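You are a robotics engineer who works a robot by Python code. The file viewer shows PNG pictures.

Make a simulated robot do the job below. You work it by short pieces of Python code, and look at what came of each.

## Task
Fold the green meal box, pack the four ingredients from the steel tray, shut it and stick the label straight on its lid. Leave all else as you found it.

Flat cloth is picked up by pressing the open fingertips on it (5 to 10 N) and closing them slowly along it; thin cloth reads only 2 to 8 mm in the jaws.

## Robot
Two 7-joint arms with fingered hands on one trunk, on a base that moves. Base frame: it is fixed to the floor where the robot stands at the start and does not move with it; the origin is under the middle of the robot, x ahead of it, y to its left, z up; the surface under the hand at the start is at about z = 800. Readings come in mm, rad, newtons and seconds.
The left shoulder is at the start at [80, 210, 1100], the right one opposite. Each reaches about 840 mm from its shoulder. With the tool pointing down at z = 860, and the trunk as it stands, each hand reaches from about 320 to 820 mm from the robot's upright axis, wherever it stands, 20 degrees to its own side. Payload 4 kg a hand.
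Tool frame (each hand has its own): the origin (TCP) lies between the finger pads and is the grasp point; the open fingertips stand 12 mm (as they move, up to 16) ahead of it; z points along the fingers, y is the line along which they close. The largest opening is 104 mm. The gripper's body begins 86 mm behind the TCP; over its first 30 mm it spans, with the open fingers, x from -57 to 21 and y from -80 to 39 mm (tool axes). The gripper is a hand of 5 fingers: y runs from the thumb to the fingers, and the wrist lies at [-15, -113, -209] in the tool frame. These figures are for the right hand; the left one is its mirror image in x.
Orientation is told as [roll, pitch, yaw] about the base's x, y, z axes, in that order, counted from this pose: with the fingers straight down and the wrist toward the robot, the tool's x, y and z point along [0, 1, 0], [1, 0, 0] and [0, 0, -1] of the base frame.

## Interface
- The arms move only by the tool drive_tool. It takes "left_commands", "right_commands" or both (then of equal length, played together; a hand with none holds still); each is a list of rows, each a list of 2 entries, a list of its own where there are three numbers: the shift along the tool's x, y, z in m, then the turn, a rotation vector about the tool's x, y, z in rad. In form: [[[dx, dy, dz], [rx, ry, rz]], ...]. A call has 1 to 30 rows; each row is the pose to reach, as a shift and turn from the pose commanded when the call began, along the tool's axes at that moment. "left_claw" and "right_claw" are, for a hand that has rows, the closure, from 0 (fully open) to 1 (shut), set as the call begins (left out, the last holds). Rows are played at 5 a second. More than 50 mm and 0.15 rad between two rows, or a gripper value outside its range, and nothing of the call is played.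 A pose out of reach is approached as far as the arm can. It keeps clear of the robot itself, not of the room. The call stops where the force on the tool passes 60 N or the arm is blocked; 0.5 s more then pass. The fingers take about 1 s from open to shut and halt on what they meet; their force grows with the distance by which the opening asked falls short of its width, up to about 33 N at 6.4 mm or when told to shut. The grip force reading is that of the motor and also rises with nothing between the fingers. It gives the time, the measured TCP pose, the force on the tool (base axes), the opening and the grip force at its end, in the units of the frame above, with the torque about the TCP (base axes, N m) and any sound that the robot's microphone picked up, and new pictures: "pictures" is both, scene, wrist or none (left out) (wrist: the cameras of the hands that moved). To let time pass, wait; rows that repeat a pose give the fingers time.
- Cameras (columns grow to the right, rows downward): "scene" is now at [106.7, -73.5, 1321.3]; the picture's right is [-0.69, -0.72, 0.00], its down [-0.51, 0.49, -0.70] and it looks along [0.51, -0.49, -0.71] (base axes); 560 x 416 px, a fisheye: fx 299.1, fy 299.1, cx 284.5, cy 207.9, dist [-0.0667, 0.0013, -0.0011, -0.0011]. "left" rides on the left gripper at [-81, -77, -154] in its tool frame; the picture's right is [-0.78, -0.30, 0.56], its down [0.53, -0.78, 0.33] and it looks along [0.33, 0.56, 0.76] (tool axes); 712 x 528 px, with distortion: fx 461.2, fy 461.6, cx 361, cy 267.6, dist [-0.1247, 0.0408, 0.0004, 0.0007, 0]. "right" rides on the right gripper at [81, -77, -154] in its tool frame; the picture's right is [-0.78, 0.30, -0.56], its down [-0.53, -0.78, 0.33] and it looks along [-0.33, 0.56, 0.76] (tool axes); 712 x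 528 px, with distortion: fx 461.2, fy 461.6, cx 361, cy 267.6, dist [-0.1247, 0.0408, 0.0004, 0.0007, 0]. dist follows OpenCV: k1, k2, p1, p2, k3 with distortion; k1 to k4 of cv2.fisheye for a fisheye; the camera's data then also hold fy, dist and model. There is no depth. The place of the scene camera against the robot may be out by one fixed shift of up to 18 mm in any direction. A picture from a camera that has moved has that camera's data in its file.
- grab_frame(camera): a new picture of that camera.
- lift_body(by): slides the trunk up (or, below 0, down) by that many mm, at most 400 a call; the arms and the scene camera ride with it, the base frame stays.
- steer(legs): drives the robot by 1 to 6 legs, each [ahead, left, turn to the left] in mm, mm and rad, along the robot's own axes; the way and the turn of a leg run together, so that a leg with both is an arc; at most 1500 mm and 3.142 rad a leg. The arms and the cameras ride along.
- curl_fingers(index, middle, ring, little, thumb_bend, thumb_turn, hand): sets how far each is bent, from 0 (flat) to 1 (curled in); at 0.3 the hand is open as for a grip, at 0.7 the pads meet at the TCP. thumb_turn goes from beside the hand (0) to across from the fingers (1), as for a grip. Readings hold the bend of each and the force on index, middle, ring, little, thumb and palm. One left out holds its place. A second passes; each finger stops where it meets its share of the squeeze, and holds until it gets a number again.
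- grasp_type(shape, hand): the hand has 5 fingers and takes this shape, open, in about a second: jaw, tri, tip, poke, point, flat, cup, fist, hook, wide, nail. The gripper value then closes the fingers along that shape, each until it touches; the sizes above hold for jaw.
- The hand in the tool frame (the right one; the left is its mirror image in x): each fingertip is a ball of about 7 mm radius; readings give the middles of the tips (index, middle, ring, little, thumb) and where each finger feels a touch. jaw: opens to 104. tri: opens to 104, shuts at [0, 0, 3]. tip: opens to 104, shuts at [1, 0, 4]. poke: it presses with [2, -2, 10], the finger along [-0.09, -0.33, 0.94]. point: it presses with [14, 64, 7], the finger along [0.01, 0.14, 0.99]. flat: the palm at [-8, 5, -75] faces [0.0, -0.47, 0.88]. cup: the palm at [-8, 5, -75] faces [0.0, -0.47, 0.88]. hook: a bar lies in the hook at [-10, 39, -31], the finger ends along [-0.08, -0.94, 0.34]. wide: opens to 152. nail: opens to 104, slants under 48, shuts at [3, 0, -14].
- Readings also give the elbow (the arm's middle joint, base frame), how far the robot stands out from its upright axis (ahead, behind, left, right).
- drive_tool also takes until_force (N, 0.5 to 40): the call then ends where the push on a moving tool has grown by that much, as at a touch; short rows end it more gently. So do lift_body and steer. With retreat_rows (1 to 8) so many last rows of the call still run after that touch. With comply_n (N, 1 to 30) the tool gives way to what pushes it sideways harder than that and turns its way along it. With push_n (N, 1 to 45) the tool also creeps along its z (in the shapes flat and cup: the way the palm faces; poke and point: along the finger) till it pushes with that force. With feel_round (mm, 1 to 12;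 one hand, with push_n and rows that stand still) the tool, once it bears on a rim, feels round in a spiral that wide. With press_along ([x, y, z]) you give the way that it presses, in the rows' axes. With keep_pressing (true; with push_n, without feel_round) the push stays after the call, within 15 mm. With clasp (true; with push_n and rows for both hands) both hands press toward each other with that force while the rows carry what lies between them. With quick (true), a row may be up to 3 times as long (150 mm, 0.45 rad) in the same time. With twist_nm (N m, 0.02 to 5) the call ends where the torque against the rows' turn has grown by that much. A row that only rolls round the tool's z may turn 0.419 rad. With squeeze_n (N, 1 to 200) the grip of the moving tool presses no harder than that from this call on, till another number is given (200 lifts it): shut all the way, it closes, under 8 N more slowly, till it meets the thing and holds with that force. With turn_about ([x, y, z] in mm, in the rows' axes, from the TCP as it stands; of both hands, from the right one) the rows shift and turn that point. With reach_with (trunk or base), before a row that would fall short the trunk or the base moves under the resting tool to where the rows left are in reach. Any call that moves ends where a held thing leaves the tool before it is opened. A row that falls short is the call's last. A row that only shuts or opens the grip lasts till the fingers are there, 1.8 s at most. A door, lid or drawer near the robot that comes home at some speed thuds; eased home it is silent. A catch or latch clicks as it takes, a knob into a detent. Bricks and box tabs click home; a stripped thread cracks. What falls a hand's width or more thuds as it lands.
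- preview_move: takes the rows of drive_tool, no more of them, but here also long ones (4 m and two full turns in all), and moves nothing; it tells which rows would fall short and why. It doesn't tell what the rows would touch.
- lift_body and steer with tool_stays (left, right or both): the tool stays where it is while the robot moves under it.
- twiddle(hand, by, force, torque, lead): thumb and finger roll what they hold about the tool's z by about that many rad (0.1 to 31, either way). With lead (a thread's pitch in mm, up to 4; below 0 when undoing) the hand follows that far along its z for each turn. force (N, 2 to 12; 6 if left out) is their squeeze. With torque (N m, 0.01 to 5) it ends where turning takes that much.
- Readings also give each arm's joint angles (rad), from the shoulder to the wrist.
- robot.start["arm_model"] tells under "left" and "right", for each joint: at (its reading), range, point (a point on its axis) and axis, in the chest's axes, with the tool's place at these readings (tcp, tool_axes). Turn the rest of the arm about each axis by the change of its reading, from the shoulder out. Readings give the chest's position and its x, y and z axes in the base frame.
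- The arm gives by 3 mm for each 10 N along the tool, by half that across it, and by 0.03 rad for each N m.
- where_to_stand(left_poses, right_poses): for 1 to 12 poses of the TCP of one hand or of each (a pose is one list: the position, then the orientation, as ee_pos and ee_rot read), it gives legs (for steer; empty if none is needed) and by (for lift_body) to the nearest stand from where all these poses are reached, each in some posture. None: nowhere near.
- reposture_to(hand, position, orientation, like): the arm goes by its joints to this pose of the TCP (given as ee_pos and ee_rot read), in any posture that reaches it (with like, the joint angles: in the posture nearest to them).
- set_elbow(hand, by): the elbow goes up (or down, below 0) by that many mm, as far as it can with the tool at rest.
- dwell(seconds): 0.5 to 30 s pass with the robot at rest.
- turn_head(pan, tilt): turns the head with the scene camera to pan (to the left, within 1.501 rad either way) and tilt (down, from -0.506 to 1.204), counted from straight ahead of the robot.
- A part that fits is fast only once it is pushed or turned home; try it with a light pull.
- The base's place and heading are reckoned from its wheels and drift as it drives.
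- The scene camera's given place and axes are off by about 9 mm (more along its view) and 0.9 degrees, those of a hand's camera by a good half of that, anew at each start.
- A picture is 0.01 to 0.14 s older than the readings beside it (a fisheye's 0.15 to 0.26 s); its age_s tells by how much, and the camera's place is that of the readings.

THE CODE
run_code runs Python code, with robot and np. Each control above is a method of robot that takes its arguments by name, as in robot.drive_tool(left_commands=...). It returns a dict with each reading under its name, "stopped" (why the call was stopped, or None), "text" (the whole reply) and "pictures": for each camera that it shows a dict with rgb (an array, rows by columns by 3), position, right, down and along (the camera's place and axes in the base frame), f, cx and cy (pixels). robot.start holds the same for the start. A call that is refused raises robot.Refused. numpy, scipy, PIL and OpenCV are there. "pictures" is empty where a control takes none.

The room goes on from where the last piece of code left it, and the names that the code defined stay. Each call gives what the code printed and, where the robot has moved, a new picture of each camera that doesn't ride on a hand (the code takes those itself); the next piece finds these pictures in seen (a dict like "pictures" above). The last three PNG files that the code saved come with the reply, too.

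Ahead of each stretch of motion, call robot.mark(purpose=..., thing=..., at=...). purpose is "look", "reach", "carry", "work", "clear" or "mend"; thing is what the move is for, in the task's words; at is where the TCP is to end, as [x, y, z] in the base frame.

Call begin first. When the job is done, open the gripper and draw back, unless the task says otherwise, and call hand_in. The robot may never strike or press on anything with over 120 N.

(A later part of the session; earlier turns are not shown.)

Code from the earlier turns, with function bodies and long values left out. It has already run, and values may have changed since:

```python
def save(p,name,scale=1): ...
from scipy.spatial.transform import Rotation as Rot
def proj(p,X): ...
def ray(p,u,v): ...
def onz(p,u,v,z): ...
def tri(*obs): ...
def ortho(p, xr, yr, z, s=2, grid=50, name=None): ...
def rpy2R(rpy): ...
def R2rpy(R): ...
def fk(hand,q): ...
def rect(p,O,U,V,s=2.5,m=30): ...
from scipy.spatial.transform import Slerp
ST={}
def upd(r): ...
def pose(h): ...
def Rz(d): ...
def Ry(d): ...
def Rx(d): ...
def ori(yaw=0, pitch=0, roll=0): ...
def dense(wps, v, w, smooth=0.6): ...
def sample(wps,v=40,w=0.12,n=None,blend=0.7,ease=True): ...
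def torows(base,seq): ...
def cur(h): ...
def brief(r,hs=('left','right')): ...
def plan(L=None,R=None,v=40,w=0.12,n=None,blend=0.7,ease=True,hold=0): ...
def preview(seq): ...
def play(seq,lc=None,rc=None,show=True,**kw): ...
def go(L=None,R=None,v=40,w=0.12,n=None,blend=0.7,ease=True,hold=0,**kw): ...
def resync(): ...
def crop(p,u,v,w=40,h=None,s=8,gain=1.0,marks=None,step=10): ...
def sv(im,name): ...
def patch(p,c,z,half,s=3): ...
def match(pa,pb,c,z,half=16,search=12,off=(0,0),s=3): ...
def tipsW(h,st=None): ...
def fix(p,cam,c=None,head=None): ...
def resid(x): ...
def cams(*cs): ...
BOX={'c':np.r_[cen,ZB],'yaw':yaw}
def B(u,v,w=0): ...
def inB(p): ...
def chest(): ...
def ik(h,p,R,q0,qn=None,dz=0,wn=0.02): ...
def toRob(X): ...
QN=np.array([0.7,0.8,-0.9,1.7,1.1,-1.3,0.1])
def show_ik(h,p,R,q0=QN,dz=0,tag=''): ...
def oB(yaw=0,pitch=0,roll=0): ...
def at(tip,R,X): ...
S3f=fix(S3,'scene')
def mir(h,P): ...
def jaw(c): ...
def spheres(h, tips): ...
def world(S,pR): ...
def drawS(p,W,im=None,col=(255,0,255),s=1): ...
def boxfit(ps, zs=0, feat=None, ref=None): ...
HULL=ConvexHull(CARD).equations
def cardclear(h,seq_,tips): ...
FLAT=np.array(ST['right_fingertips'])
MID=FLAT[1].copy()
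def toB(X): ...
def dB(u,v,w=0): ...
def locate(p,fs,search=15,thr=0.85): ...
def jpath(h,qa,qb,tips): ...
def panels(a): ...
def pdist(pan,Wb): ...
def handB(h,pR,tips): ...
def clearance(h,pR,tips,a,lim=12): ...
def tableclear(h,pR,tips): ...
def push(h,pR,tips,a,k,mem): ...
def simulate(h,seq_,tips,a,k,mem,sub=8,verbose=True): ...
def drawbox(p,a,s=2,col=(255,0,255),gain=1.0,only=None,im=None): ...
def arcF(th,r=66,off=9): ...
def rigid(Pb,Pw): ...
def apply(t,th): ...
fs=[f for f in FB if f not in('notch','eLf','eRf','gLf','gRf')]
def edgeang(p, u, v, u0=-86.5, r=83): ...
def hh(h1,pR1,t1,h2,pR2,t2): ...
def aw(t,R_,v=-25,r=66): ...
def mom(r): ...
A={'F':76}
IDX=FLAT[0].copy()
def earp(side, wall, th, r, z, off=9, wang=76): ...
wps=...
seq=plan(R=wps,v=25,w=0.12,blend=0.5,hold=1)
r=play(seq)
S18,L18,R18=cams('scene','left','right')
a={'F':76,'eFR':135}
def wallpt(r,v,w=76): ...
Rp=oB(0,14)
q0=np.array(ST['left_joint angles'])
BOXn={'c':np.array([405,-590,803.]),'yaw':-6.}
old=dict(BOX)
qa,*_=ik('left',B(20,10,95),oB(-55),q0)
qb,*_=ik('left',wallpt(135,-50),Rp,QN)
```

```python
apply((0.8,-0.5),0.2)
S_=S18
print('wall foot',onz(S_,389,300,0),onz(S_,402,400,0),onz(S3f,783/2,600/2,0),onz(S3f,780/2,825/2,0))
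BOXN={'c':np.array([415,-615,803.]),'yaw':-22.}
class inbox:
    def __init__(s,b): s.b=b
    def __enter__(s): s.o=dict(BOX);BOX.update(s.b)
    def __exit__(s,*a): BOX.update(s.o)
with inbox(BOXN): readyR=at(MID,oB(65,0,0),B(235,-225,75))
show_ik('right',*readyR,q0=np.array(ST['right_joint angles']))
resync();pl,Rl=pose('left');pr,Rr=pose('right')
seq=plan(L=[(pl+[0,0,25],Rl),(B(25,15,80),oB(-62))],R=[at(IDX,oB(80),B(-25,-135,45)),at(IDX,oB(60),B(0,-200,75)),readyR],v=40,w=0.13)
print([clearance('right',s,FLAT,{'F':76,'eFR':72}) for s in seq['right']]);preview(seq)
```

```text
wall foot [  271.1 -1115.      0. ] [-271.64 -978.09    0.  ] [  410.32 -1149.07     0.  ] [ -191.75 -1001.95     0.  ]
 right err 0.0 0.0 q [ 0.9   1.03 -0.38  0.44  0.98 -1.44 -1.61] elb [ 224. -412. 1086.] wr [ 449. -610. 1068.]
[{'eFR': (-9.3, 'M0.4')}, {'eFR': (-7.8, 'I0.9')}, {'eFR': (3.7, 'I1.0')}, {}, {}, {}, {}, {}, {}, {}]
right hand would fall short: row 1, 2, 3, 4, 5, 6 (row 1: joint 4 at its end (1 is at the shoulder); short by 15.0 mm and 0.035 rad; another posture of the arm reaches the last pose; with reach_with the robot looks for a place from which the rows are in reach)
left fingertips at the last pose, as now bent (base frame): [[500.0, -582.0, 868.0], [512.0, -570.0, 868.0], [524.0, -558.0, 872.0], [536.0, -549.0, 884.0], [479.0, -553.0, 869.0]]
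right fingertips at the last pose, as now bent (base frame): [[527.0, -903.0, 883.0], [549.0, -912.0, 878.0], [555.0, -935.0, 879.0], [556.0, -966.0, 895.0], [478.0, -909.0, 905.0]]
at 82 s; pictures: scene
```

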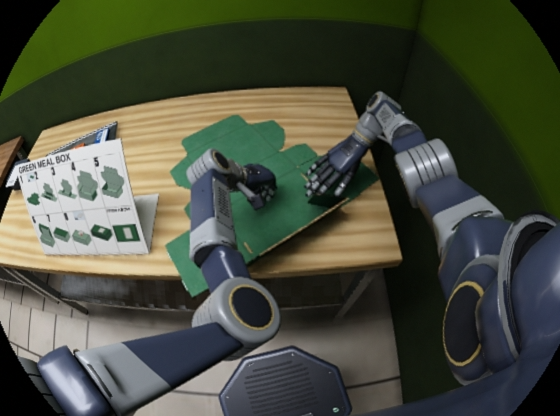

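```python
def wallclear(h,seq_,tips):
    S,lab=spheres(h,tips);out=[]
    for pR in seq_:
        W=world(S,pR);out.append(round(float((((W[:,1]+1048+0.25*W[:,0])*0.970)-W[:,3]).min())))
    return out
with inbox(BOXN): readyR=at(MID,oB(65,0,0),B(235,-185,70))
seq=plan(L=[(pl+[0,0,25],Rl),(B(25,15,80),oB(-62))],R=[at(IDX,oB(68),B(-42,-135,48)),at(IDX,oB(45),B(-30,-195,68)),readyR],v=40,w=0.13)
print([clearance('right',s,FLAT,{'F':76,'eFR':72}) for s in seq['right']],wallclear('right',seq['right'],FLAT));preview(seq)
```

```text
[{'eFR': (-8.9, 'I0.4')}, {'eFR': (-8.6, 'M0.5')}, {'eFR': (-8.9, 'M0.7')}, {'eFR': (-7.0, 'I1.0')}, {'eFR': (8.0, 'I1.0')}, {}, {}, {}, {}, {}] [227, 201, 177, 157, 140, 125, 108, 91, 74, 66]
every row is in reach
left fingertips at the last pose, as now bent (base frame): [[500.0, -582.0, 868.0], [512.0, -570.0, 868.0], [524.0, -558.0, 872.0], [536.0, -549.0, 884.0], [479.0, -553.0, 869.0]]
right fingertips at the last pose, as now bent (base frame): [[542.0, -866.0, 878.0], [564.0, -874.0, 873.0], [571.0, -898.0, 874.0], [571.0, -929.0, 890.0], [493.0, -872.0, 900.0]]
at 82 s; pictures: scene
```

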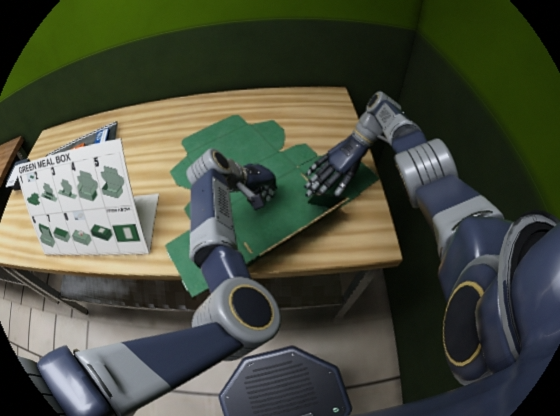

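```python
robot.mark(purpose="clear", thing="right front ear of the green meal box", at=readyR[0].tolist())
n=len(seq['right'])
seq['left']=[(pl,Rl)]*4+sample([(pl,Rl),(pl+[0,0,30],Rl),(B(20,15,92),oB(-58))],n=n-4)
r=play(seq,lc=0.72)
S19,L19,R19=cams('scene','left','right')
for p in(S19,L19,R19): o=locate(p,[f for f in fs if f not in('sRf',)],search=10,thr=0.88)
a={'F':76,'eFR':72}
sv(drawbox(L19,a,1.5,gain=1.4),'a.png');sv(drawbox(S19,a,4)[400:1400,600:1800],'c.png')
print(r['left_joint angles'],r['right_joint angles'])
```

```text
! left off by [ -1.1   1.5 -11.2]
t 84.8 stopped None
  left p [ 488.5 -568.5  883.8] rpy° [  0.4   0.5 -40.4] F [0.1, -0.4, -0.4] T [0.02, 0.01, -0.02] open 40.9 ff [0.0, 0.1, 0.1, 0.0, 0.1, 0.0] elb [109.0, -473.6, 1079.3]
  right p [ 479.3 -938.7  853.1] rpy° [ 0.1 -0.1 43. ] F [0.3, -0.7, -0.4] T [0.02, 0.0, -0.04] open 95.9 ff [0.0, 0.0, 0.0, 0.0, 0.1, 0.1] elb [162.2, -845.2, 1059.6]
  | left joints allow a turn about the tool's z of: [1.396, -1.745]
  | right joints allow a turn about the tool's z of: [3.142, -0.349]
12 shift [ 0.42 -0.98] turn 0.06 res 1.9
5 shift [ 0.04 -0.15] turn 0.06 res 1.0
3 shift [-3.87 -4.42] turn 0.30 res 1.0
[-1.185, 0.97, 1.297, 1.216, -0.517, -1.07, -0.723] [0.887, 0.932, -0.433, 0.632, 0.99, -1.436, -1.477]
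at 85 s; pictures: scene, a.png, c.png
```

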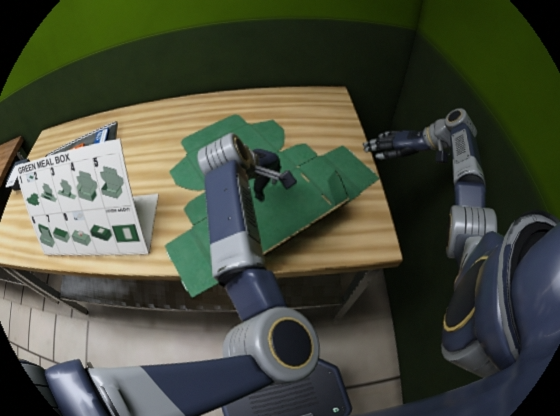

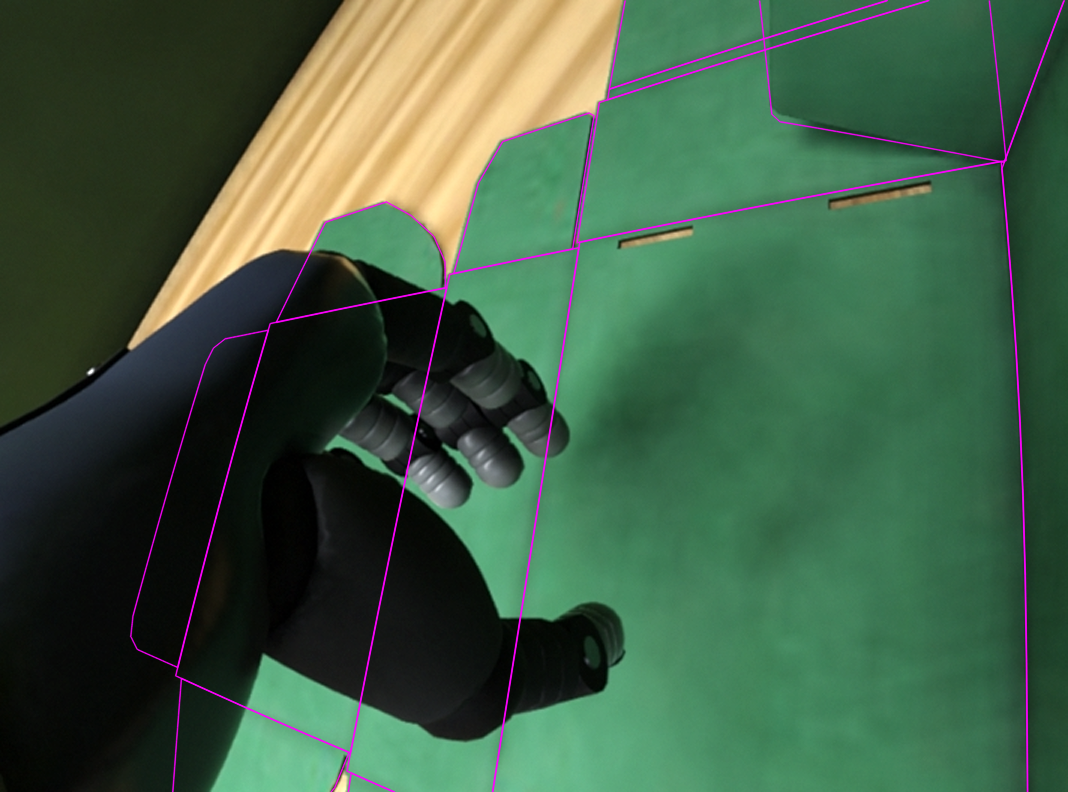

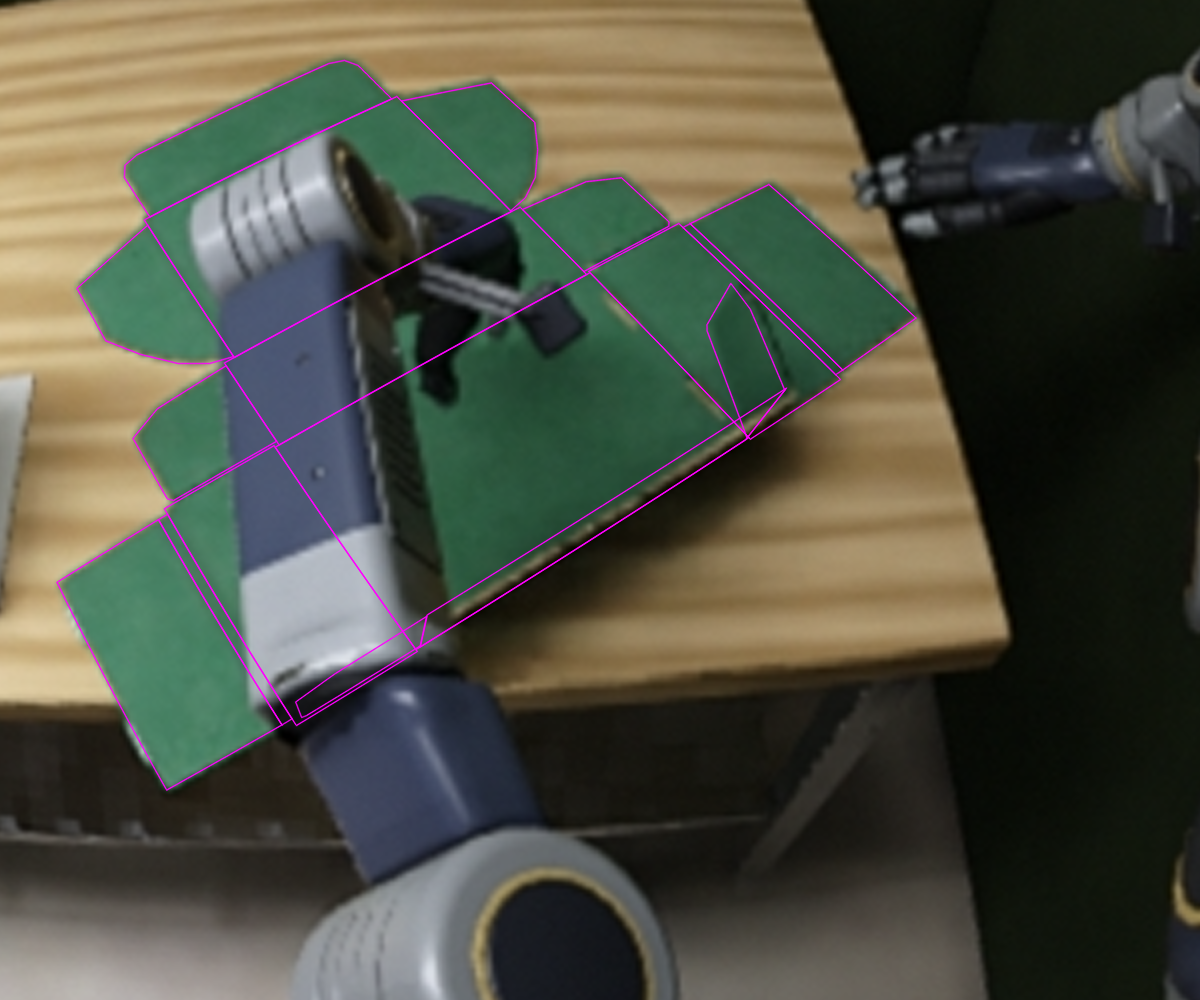

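```python
A={'F':72,'eFR':70}
Rp=oB(0,16);pre=wallpt(128,-25,72)
qb=show_ik('left',pre,Rp)
jpath('left',np.array(ST['left_joint angles']),qb,jaw(.6))
robot.mark(purpose="reach", thing="front wall of the green meal box", at=wallpt(52,-25,72).tolist())
try:
    r=upd(robot.reposture_to(hand='left',position=pre.tolist(),orientation=R2rpy(Rp).tolist(),like=qb.tolist()));resync();brief(r,('left',));print(r['left_joint angles'])
except robot.Refused as e: print('refused',e)
```

```text
left err 0.0 0.0 q [-0.7   1.02 -1.24  1.02  0.07 -1.87  1.85] elb [ 285.   59. 1092.] wr [ 248. -239. 1093.]
[18. 18. 83.] elb [ 153.  -26. 1080.] card 191.7
[  7. -35. 154.] elb [ 169.  -18. 1077.] card 227.8
[-23. -74. 206.] elb [ 186.   -9. 1075.] card 270.0
[ -63. -100.  236.] elb [ 203.    1. 1074.] card 315.3
[-104. -111.  241.] elb [ 221.   12. 1074.] card 359.7
[-136. -109.  225.] elb [ 238.   24. 1077.] card 399.0
[-152.  -93.  193.] elb [ 255.   36. 1081.] card 425.5
[-148.  -65.  155.] elb [ 271.   47. 1086.] card 401.7
[-126.  -25.  120.] elb [ 285.   59. 1092.] card 358.4
t 90.0 stopped None
  left p [ 362.4 -652.3  923.1] rpy° [  0.2 -15.6  17.5] F [-0.8, 0.6, 0.0] T [0.0, 0.0, -0.01] open 40.9 ff [0.0, 0.0, 0.0, 0.1, 0.0, 0.0] elb [237.2, -388.8, 1084.8]
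[-0.703, 0.997, -1.19, 1.035, 0.012, -1.874, 1.824]
at 90 s; pictures: scene
```

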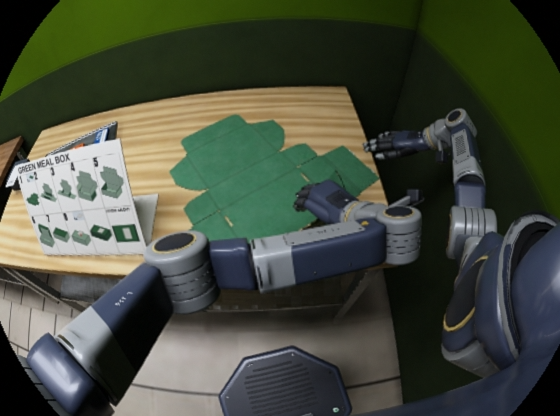

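```python
pin=wallpt(50,-25,72)
r=go(L=[(pin,Rp)],v=30,show=False)
r=go(L=[(pin,Rp)],n=2,lc=1.0);print(r['left_grasp_force'],r['left_fingertips'])
pb=toB(cur('left')[0]);Rb=Rz(BOX['yaw']).T@cur('left')[1]
def carry(c,yaw,roll=0,lift=0,piv=np.array([0,128,-3.])):
    return (np.array(c)+Rz(yaw)@(piv+Rx(roll)@(pb-piv))+[0,0,lift],Rz(yaw)@Rx(roll)@Rb)
def blankclear(b,a):
    with inbox(b):
        X=np.vstack([B(*x_) for k,((R,o),poly) in panels(a).items() for x_ in o+np.c_[np.array(poly,float),np.zeros(len(poly))]@R.T])
    return round(float((X@HULL[:,:3].T+HULL[:,3])[:,np.abs(HULL[:,2])<0.99].max(1).min()))
wps=[]
for t in np.linspace(0,1,7)[1:]:
    c=BOX['c']*(1-t)+BOXN['c']*t;yw=BOX['yaw']*(1-t)+BOXN['yaw']*t
    wps.append(carry(c,yw,0,3));print(blankclear({'c':c,'yaw':yw},A),end=' ')
seq=plan(L=wps,v=14,w=0.06,hold=1);print(len(seq['left']));preview(seq)
```

```text
t 93.3 stopped None
  left p [ 385.  -645.3  848.5] rpy° [  0.1 -16.2  17.9] F [1.0, 0.0, 1.5] T [0.06, -0.01, -0.12] open 0.0 ff [20.3, 5.3, 5.6, 1.5, 32.0, 0.0] elb [225.0, -382.7, 1066.8]
  | left_mean force: [0.15, -0.15, 0.11]
  | left_touch: [[-5.5, -0.6, 3.3], [8.8, -2.1, 3.3], [28.4, -2.3, 1.0], [42.2, -3.5, -10.9], [-0.1, -5.1, 2.0]]
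  | right_mean force: [-0.04, -0.06, 0.02]
  | left joints allow a turn about the tool's z of: [3.142, -0.524]
32.9 [[-6.5, 2.1, 4.4], [10.4, 3.0, 1.7], [27.3, 3.3, 0.7], [43.1, 2.1, -12.0], [0.0, -8.9, 2.8]]
32 34 41 51 61 61 14
every row is in reach
left fingertips at the last pose, as now bent (base frame): [[312.0, -607.0, 849.0], [319.0, -593.0, 851.0], [325.0, -576.0, 852.0], [326.0, -560.0, 864.0], [304.0, -598.0, 846.0]]
at 93 s; pictures: scene
```

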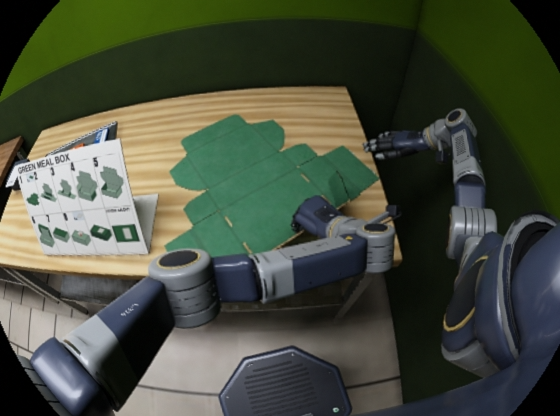

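```python
robot.mark(purpose="carry", thing="green meal box blank", at=wps[-1][0].tolist())
r=play(seq)
BOX.update(BOXN)
S20,L20,R20=cams('scene','left','right')
for p in(S20,L20,R20): o=locate(p,[f for f in fs if f not in('sRf',)],search=25,thr=0.88)
sv(drawbox(L20,A,1.5,gain=1.4),'a.png');sv(drawbox(R20,A,1.5),'b.png');sv(drawbox(S20,A,4)[400:1400,600:1800],'c.png')
```

```text
t 96.3 stopped None
  left p [ 311.4 -599.3  852.2] rpy° [  0.3 -16.3 -21.7] F [0.0, 0.7, 0.3] T [-0.03, -0.06, 0.09] open 0.0 ff [25.0, 4.1, 1.6, 0.0, 30.8, 0.0] elb [245.3, -233.5, 1030.8]
  | left_touch: [[-7.7, 1.9, 5.6], [10.0, -2.9, 1.9], [25.5, -6.8, -2.3], -, [-1.7, -2.7, 1.4]]
  | left joints allow a turn about the tool's z of: [1.745, -1.396]
few [[ 85.6  210.36]] [[102.92 196.5 ]]
few [[334.55 115.95]] [[310.44  94.2 ]]
few [[409.42 104.28]] [[387.18 126.42]]
at 96 s; pictures: scene, a.png, b.png, c.png
```

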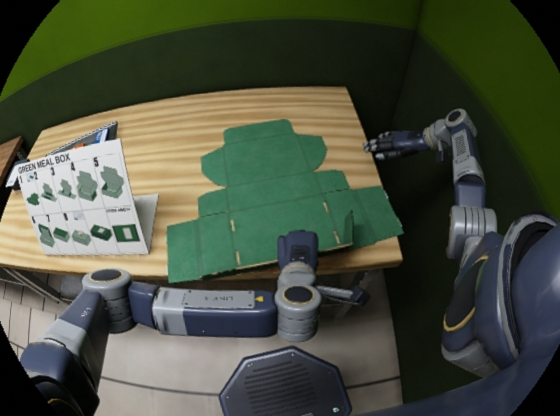

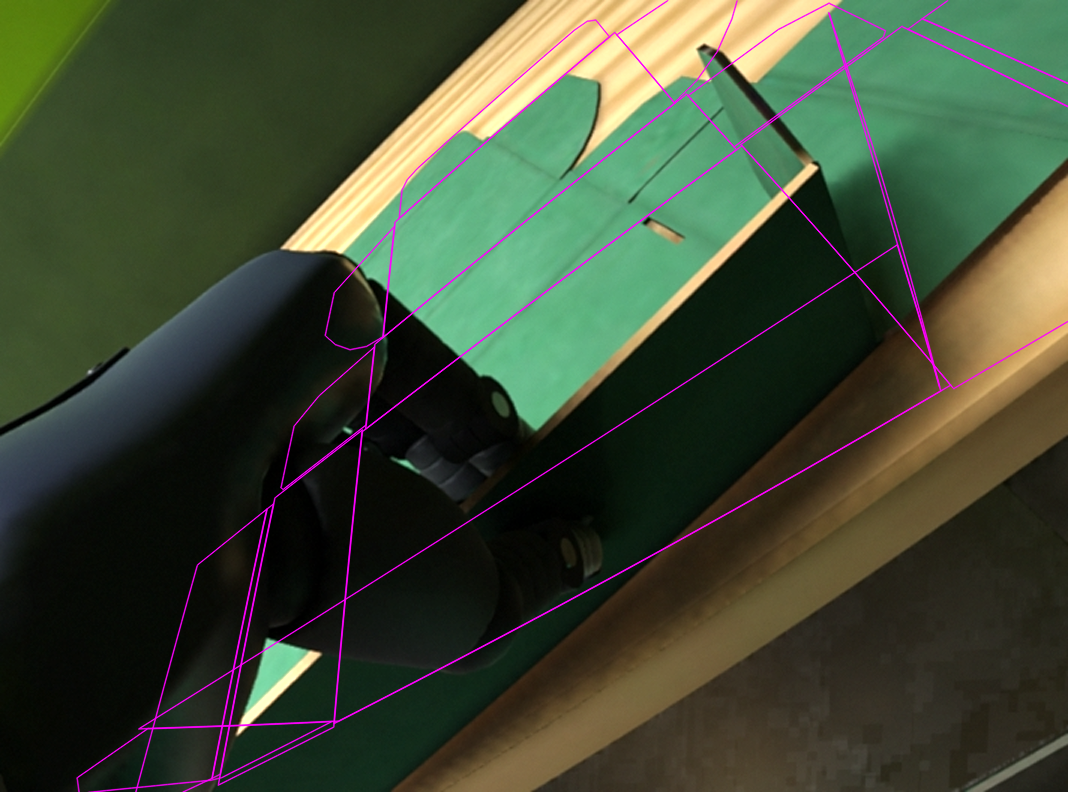

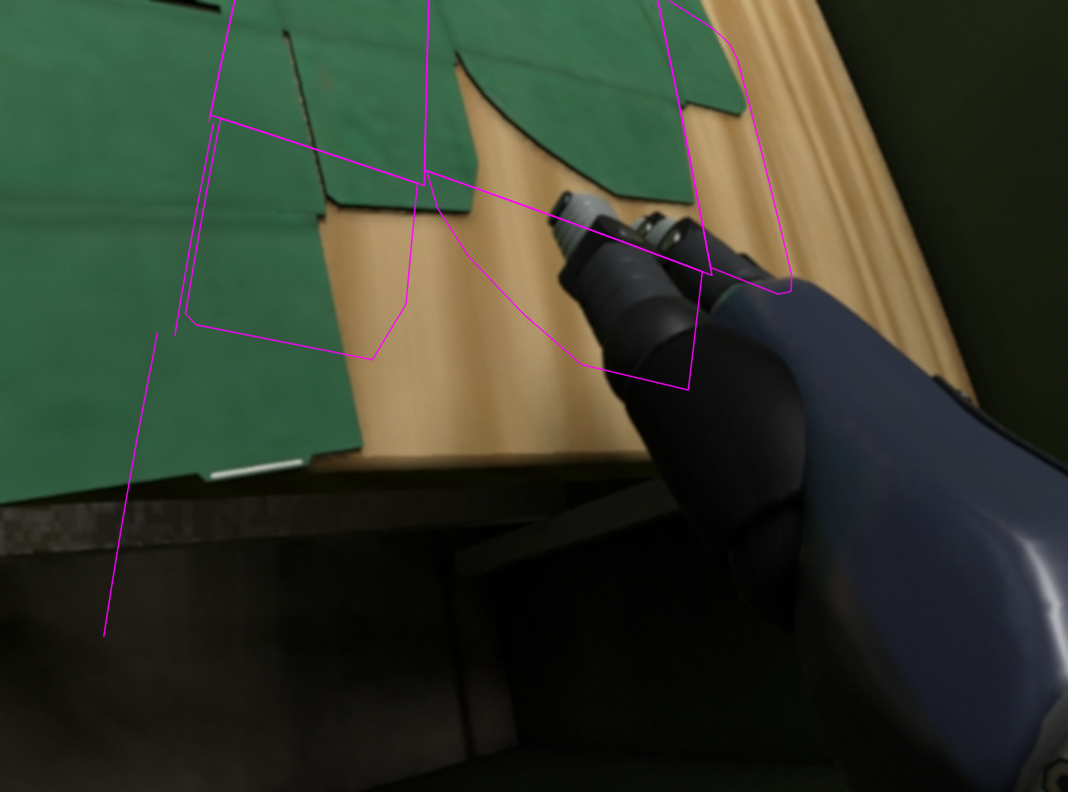

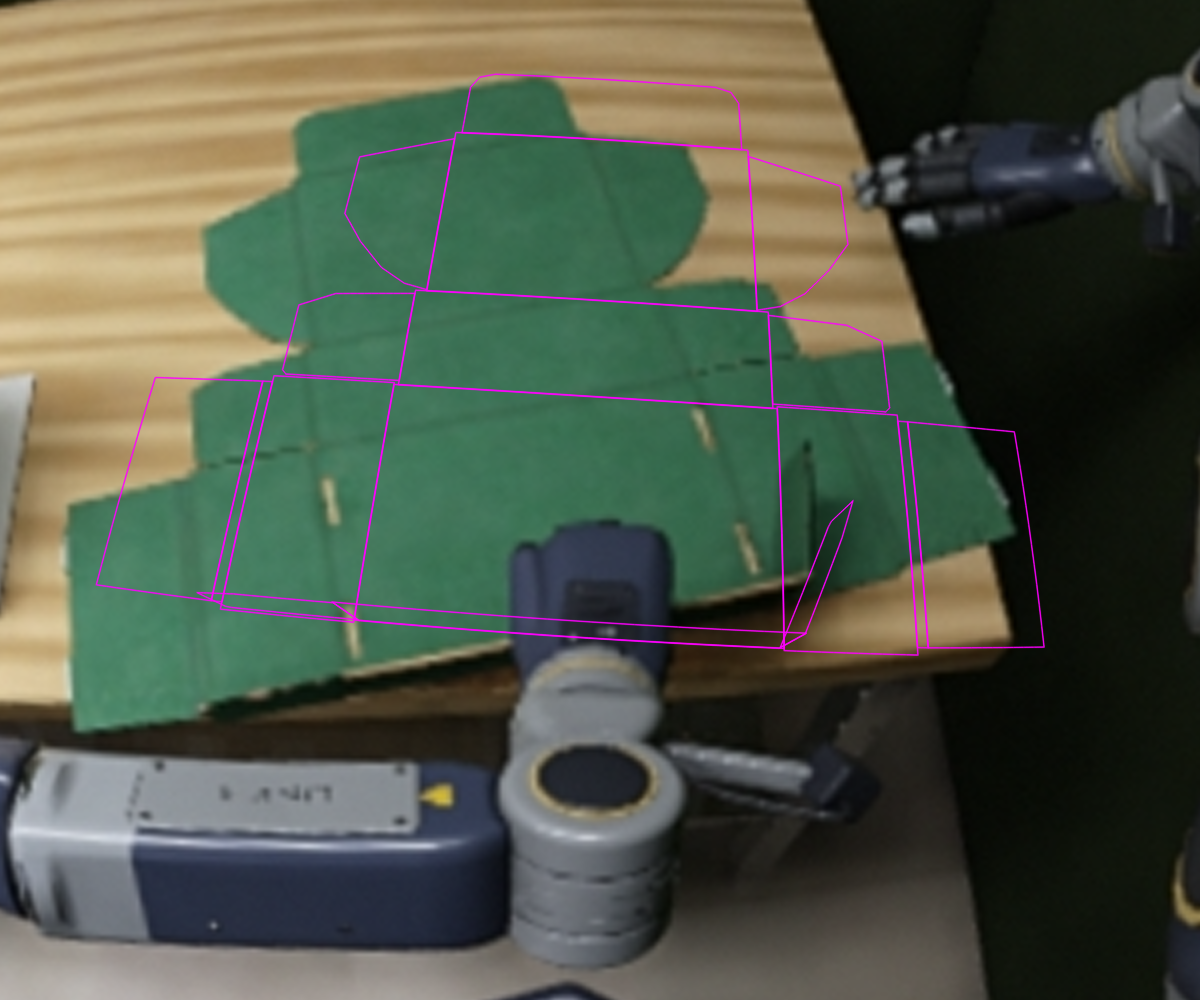

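```python
def sp(x,y,z=803,S=None): return onz(S or S20,(600+x)/4-.4,(400+y)/4-.4,z)
rigid([(46,121.5),(46,-121.5),(81,298.5),(81,-298.5),(305.5,190),(-81,-298.5)],[sp(332,500),sp(704,428),sp(68,505),sp(930,343),sp(203,230),sp(1015,535)])
for p in(S20,L20,R20): o=locate(p,[f for f in fs if f not in('sRf',)],search=12,thr=0.88)
for yw in (50,60,70,80):
    for X in (B(240,-150,8),):
        pR=at(MID,oB(yw),X);show_ik('right',*pR,q0=np.array(ST['right_joint angles']),tag=str(yw));show_ik('right',*pR,q0=np.array(ST['right_joint angles']),dz=-120,tag='  low')
```

```text
{'c': array([ 410.07, -588.28,  803.  ]), 'yaw': np.float64(-4.613018476229135)} [1.46 0.74 1.83 5.65 2.47 0.9 ]
16 shift [1.94 1.93] turn 0.01 res 1.9
6 shift [-0.49 -0.13] turn -0.52 res 2.7
6 shift [ 0.08 -1.78] turn -0.76 res 1.9
50 right err 0.0 0.0 q [ 0.57  0.95 -0.42  0.37  1.03 -1.15 -1.48] elb [ 270. -345. 1065.] wr [ 540. -460. 1001.]
  low right err 0.0 0.0 q [ 0.66  0.97 -0.46  0.77  0.97 -1.42 -1.18] elb [ 260. -365.  950.] wr [ 540. -460. 1001.]
60 right err 8.2 2.6 q [ 0.51  1.12 -0.37  0.04  1.06 -1.15 -1.77] elb [ 304. -345. 1107.] wr [ 556. -473. 1005.]
  low right err 0.0 0.0 q [ 0.59  1.15 -0.43  0.42  1.04 -1.45 -1.47] elb [ 294. -367.  994.] wr [ 571. -483. 1001.]
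70 right err 23.7 7.5 q [ 0.5   1.14 -0.38  0.04  1.05 -1.18 -1.9 ] elb [ 306. -345. 1111.] wr [ 561. -471. 1014.]
  low right err 7.0 2.4 q [ 0.51  1.33 -0.39  0.04  1.04 -1.42 -1.77] elb [ 325. -358. 1045.] wr [ 591. -492. 1004.]
80 right err 38.9 12.3 q [ 0.49  1.15 -0.39  0.04  1.03 -1.2  -2.02] elb [ 310. -343. 1116.] wr [ 568. -466. 1023.]
  low right err 22.2 7.5 q [ 0.49  1.34 -0.4   0.04  1.02 -1.44 -1.9 ] elb [ 328. -355. 1048.] wr [ 596. -486. 1010.]
at 96 s; pictures: none, as the robot has not moved
```

```python
apply((0.8,0.5),-0.2)
pb=toB(cur('left')[0]);Rb=Rz(BOX['yaw']).T@cur('left')[1];print(pb)
pw=cur('left')[0].copy();wps=[]
for yw in np.linspace(BOX['yaw'],-21,4)[1:]:
    c=pw+[3,0,0]-Rz(yw)@pb;wps.append(carry(c,yw))
robot.mark(purpose="work", thing="green meal box blank, tipped to free the lid", at=carry(c,yw,-9)[0].tolist())
wps+= [carry(c,yw,-4.5,1),carry(c,yw,-9,2)]
r=go(L=wps,v=12,w=0.06,hold=2)
BOX['c']=c;BOX['yaw']=yw
S21,L21,R21=cams('scene','left','right')
sv(drawbox(L21,A,1.5,gain=1.4),'a.png');sv(drawbox(R21,A,1.5),'b.png');sv(drawbox(S21,A,4)[400:1400,600:1800],'c.png')
```

```text
[-98.43 -20.48  49.05]
  ! left off by [-0.1 -2.4  2. ]
t 98.7 stopped None
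  left p [ 317.6 -593.1  878.6] rpy° [ -8.9 -18.6 -35.4] F [-0.2, -0.1, -0.8] T [0.15, -0.05, 0.05] open 0.0 ff [23.2, 4.9, 3.8, 0.1, 32.4, 0.1] elb [258.8, -156.2, 1063.1]
  | left_mean force: [-0.45, 0.05, -0.77]
  | left_touch: [[-7.3, 0.7, 5.5], [9.2, -1.7, 1.8], [24.5, -6.4, -1.9], -, [-1.4, -3.7, 3.2]]
  | right_mean force: [-0.05, -0.01, 0.0]
  | left joints allow a turn about the tool's z of: [5.934, -2.094]
at 99 s; pictures: scene, a.png, b.png, c.png
```

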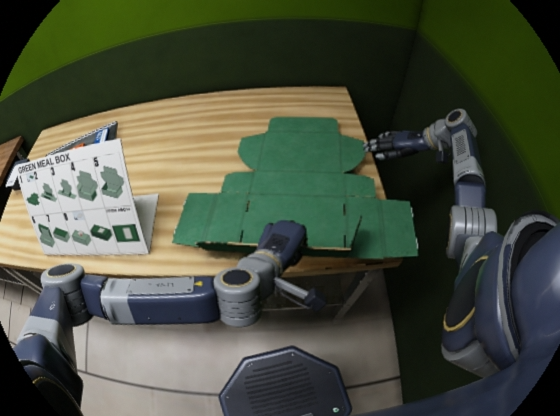

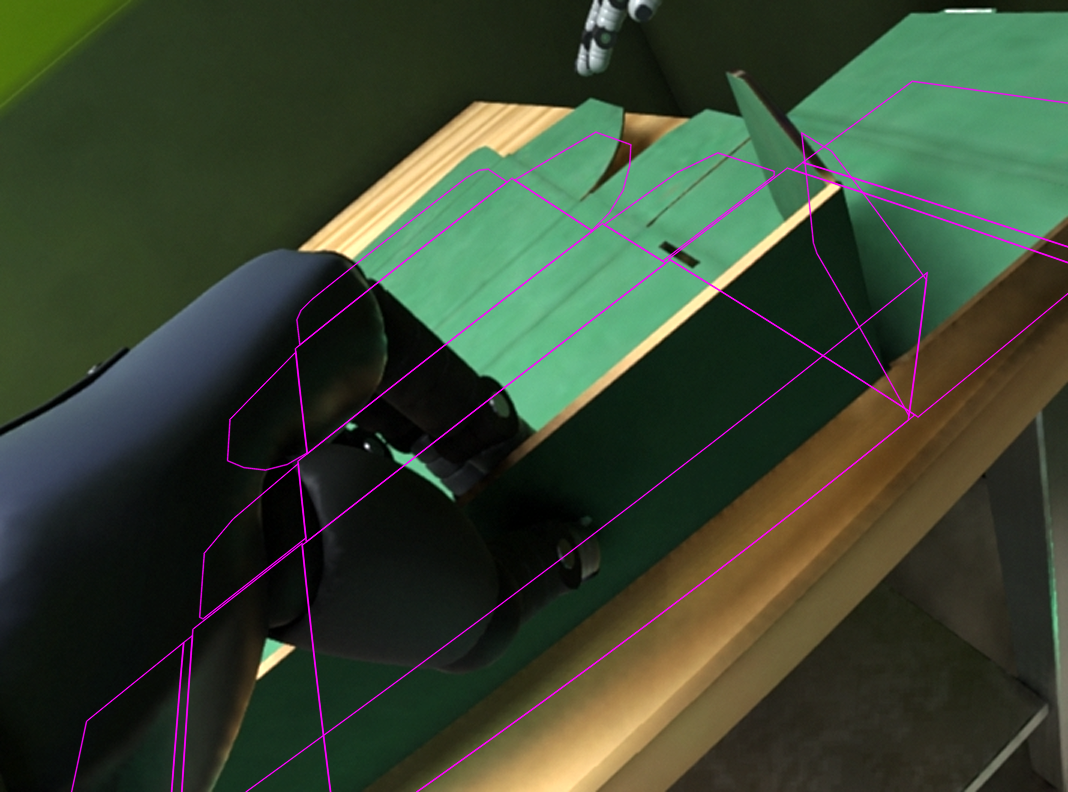

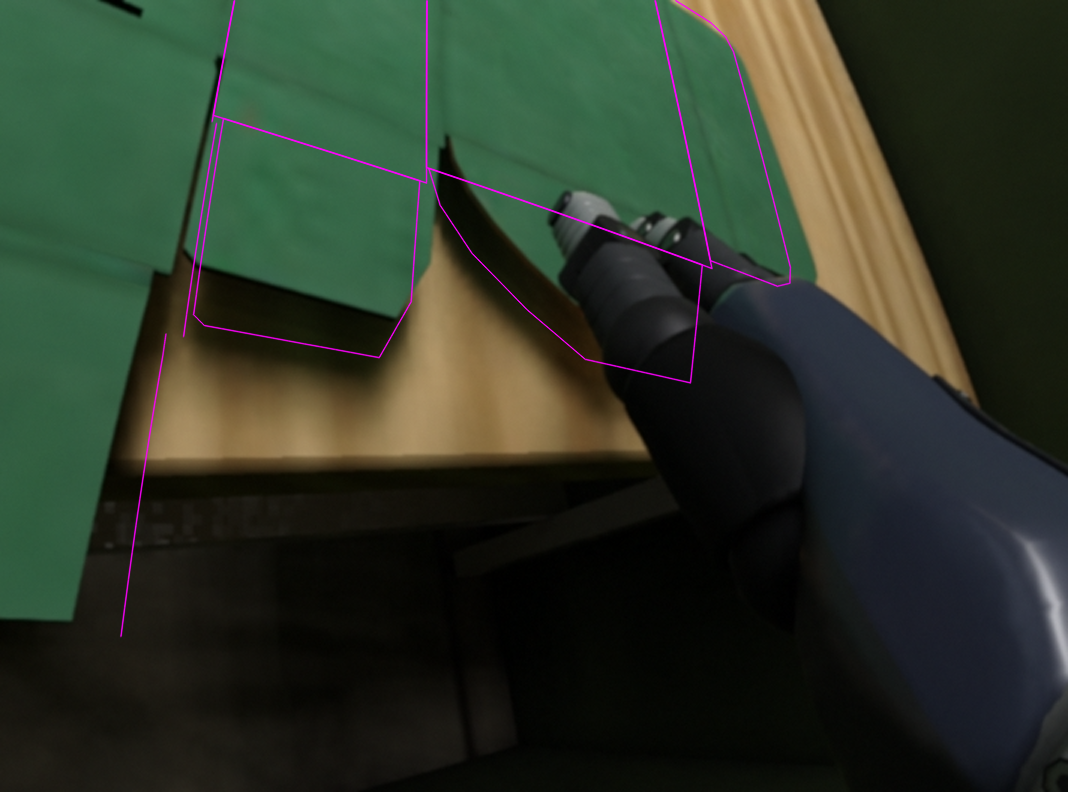

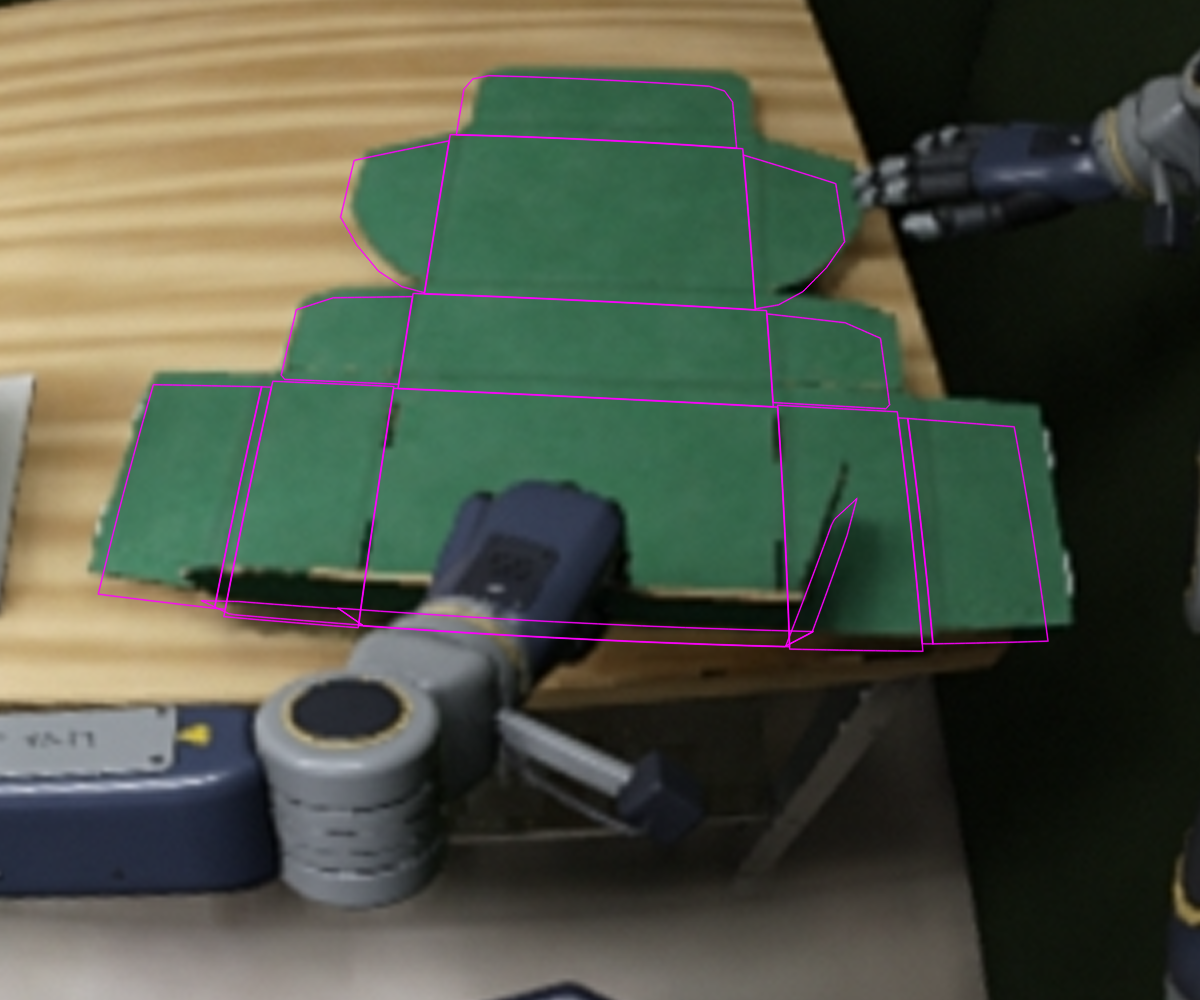

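```python
def s4(x,y): return ((600+x)/4-.4,(400+y)/4-.4)
def h15(x,y): return (x/1.5-.17,y/1.5-.17)
for nm,obs in(('ear',[(L21,*h15(706,109)),(R21,*h15(397,318)),(S21,*s4(895,316))]),('side',[(L21,*h15(912,13)),(R21,*h15(72,620)),(S21,*s4(1038,407))]),('root',[(L21,*h15(582,200)),(R21,*h15(447,137))]),('flap far',[(L21,*h15(590,99)),(S21,*s4(856,163))]),('flap near',[(L21,*h15(623,106)),(S21,*s4(862,222))]),('tuck',[(R21,*h15(816,272)),(L21,*h15(487,147))])):
    X,e=tri(*obs);print(nm,toB(X),np.round(e,1))
```

```text
ear [ 144.67 -208.99   30.27] [0.7 0.4 0.9]
side [  69.52 -298.74   39.27] [0.6 1.1 1.6]
root [ 167.12 -120.76   21.22] [0.6 0.6]
flap far [ 305.68 -200.75   22.69] [1.5 1.5]
flap near [ 236.09 -196.68   27.65] [0.6 0.6]
tuck [ 392.04 -119.97   21.5 ] [5.5 5.5]
at 99 s; pictures: none, as the robot has not moved
```

```python
from scipy.optimize import minimize
LEN={'F':250,'K':250,'lid':234,'tuck':224,'dL':160,'dR':160,'eKL':76,'eKR':76,'eFL':76,'eFR':76,'oL':176,'oR':176,'tL':166,'tR':166,'iL':166,'iR':166}
def polyinfo(poly):
    P=np.array(poly,float);Q=np.roll(P,-1,0);cr=P[:,0]*Q[:,1]-P[:,1]*Q[:,0];A_=cr.sum()/2
    return abs(A_),((P+Q)*cr[:,None]).sum(0)/(6*A_)
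PI={k:polyinfo(v[1]) for k,v in panels({}).items()}
def sdist(pan,Wb):
    # signed: the hand belongs on the outer (under) side
    (R,o),poly=pan;poly=np.array(poly,float);Q=(Wb[:,:3]-o)@R
    a=poly;b=np.roll(poly,-1,0);e=b-a;d=Q[:,None,:2]-a
    t=np.clip((d*e).sum(-1)/(e*e).sum(-1),0,1);dd=np.linalg.norm(d-t[...,None]*e,axis=-1).min(1)
    cr=e[:,0]*d[...,1]-e[:,1]*d[...,0];ins=(cr>=0).all(1)|(cr<=0).all(1)
    D=np.hypot(np.where(ins,0,dd),Q[:,2]);D=np.where(ins&(Q[:,2]>0)&(Q[:,2]<12),-D,D)
    return D-1.5-Wb[:,3]
def qs(h,seq_,tips,a0,free,mem,rest=None,sub=6,verbose=True,other=None):
    a=dict(a0);rest=rest or {}
    for k in free:a.setdefault(k,0.)
    def E(x,Wb):
        b=dict(a);b.update(zip(free,x));P=panels(b);e=0
        for k,t in zip(free,x):
            if k in rest: e+=0.5*0.68*LEN[k]*np.radians(t-rest[k])**2
            else: e+=0.96*LEN[k]*np.radians(35)*np.log(np.cosh(t/35))
            e+=0.5*5000*np.radians(max(t-135,0))**2
        for k,((R,o),poly) in P.items():
            e+=5e-6*PI[k][0]*(o+R@np.r_[PI[k][1],0])[2]
            if k in mem:
                X=o+np.c_[np.array(poly,float),np.zeros(len(poly))]@R.T
                e+=2*(np.minimum(X[:,2]+1.5,0)**2).sum()
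                e+=2*(np.minimum(sdist(P[k],Wb),0)**2).sum()
        return e
    for i in range(1,len(seq_)):
        sl=Slerp([0,1],Rot.from_matrix([seq_[i-1][1],seq_[i][1]]))
        for t in np.linspace(0,1,sub+1)[1:]:
            pR=(seq_[i-1][0]*(1-t)+seq_[i][0]*t,sl(t).as_matrix());Wb,lab=handB(h,pR,tips)
            x0=np.array([a[k] for k in free]);s=minimize(E,x0,args=(Wb,),method='L-BFGS-B',bounds=[(v-12,v+12) for v in x0],options={'maxiter':40,'eps':1e-4});a.update(zip(free,s.x))
        if verbose: print(i,{k:round(float(a[k])) for k in free},clearance(h,pR,tips,a,4),'tab',tableclear(h,pR,tips)[0],'wall',wallclear(h,[pR],tips)[0])
    return a
def arcK(th,r,v,off=9):
    t=np.radians(th);return B(86.5+r*np.cos(t)+off*np.sin(t),v,-1.5+r*np.sin(t)-off*np.cos(t))
def oH(yaw,pitch,twist):
    # flat hand: twist about its long axis (thumb up > 0 for the right hand)
    return oB(yaw,pitch)@Rot.from_rotvec(np.radians(twist)*np.array([0,0.88,0.475])).as_matrix()
print((oH(0,0,30)@FLAT[4]-oH(0,0,30)@FLAT[1]))
wpsK=[at(MID,oB(68),B(238,-195,6.5)),at(MID,oB(68),B(245,-155,6.5))]+[at(MID,oH(yw,pt,tw),arcK(t,r_,v_)) for t,r_,v_,yw,pt,tw in((15,152,-130,74,4,0),(35,140,-112,84,8,5),(55,120,-100,95,10,20),(75,100,-92,105,10,40),(95,80,-85,112,10,55),(115,70,-80,115,8,55),(137,68,-78,115,5,50))]
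qs('right',wpsK,FLAT,A,['K','lid','dR','eKR'],['K','lid','dR','eKR'],sub=8)
q=np.array(ST['right_joint angles'])
for w_ in wpsK: q=show_ik('right',*w_,q0=q)
```

```text
[-20.77  54.13  49.08]
1 {'K': 7, 'lid': 0, 'dR': 15, 'eKR': 0} {'dR': (-0.3, 'I0.7')} tab 3.0 wall 90
2 {'K': 16, 'lid': 3, 'dR': 22, 'eKR': -1} {'dR': (-0.4, 'I0.5')} tab 25.6 wall 94
3 {'K': 0, 'lid': 0, 'dR': 0, 'eKR': 0} {} tab 67.9 wall 91
4 {'K': 0, 'lid': 0, 'dR': 0, 'eKR': 0} {} tab 83.9 wall 97
5 {'K': 0, 'lid': 0, 'dR': 0, 'eKR': 0} {} tab 73.6 wall 115
6 {'K': 0, 'lid': 0, 'dR': 0, 'eKR': 0} {} tab 52.0 wall 136
7 {'K': 0, 'lid': 0, 'dR': 0, 'eKR': 0} {} tab 40.4 wall 155
8 {'K': 0, 'lid': 0, 'dR': 0, 'eKR': 0} {} tab 30.8 wall 167
 right err 3.6 1.2 q [ 0.77  1.12 -0.37  0.04  1.05 -1.24 -1.85] elb [ 260. -398. 1105.] wr [ 471. -586. 1001.]
 right err 0.2 0.1 q [ 0.7   1.11 -0.37  0.04  1.06 -1.21 -1.8 ] elb [ 273. -384. 1104.] wr [ 496. -557.  999.]
 right err 1.5 0.5 q [ 0.68  1.13 -0.34  0.04  1.09 -1.29 -1.88] elb [ 278. -382. 1107.] wr [ 505. -552. 1007.]
 right err 2.9 1.0 q [ 0.67  1.17 -0.34  0.04  1.09 -1.48 -1.89] elb [ 284. -385. 1120.] wr [ 515. -556. 1033.]
 right err 8.1 2.7 q [ 0.65  1.2  -0.37  0.04  1.06 -1.7  -1.77] elb [ 290. -383. 1127.] wr [ 527. -549. 1046.]
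 right err 15.6 5.0 q [ 0.61  1.2  -0.41  0.04  1.01 -1.88 -1.57] elb [ 296. -375. 1127.] wr [ 540. -532. 1046.]
 right err 21.6 6.6 q [ 0.58  1.17 -0.44  0.04  0.98 -1.98 -1.42] elb [ 298. -366. 1119.] wr [ 546. -511. 1030.]
 right err 14.8 4.5 q [ 0.55  1.15 -0.47  0.04  0.95 -1.98 -1.45] elb [ 299. -359. 1113.] wr [ 549. -496. 1017.]
 right err 1.3 0.4 q [ 0.54  1.12 -0.48  0.04  0.93 -1.95 -1.52] elb [ 297. -355. 1106.] wr [ 546. -488. 1002.]
at 99 s; pictures: none, as the robot has not moved
```

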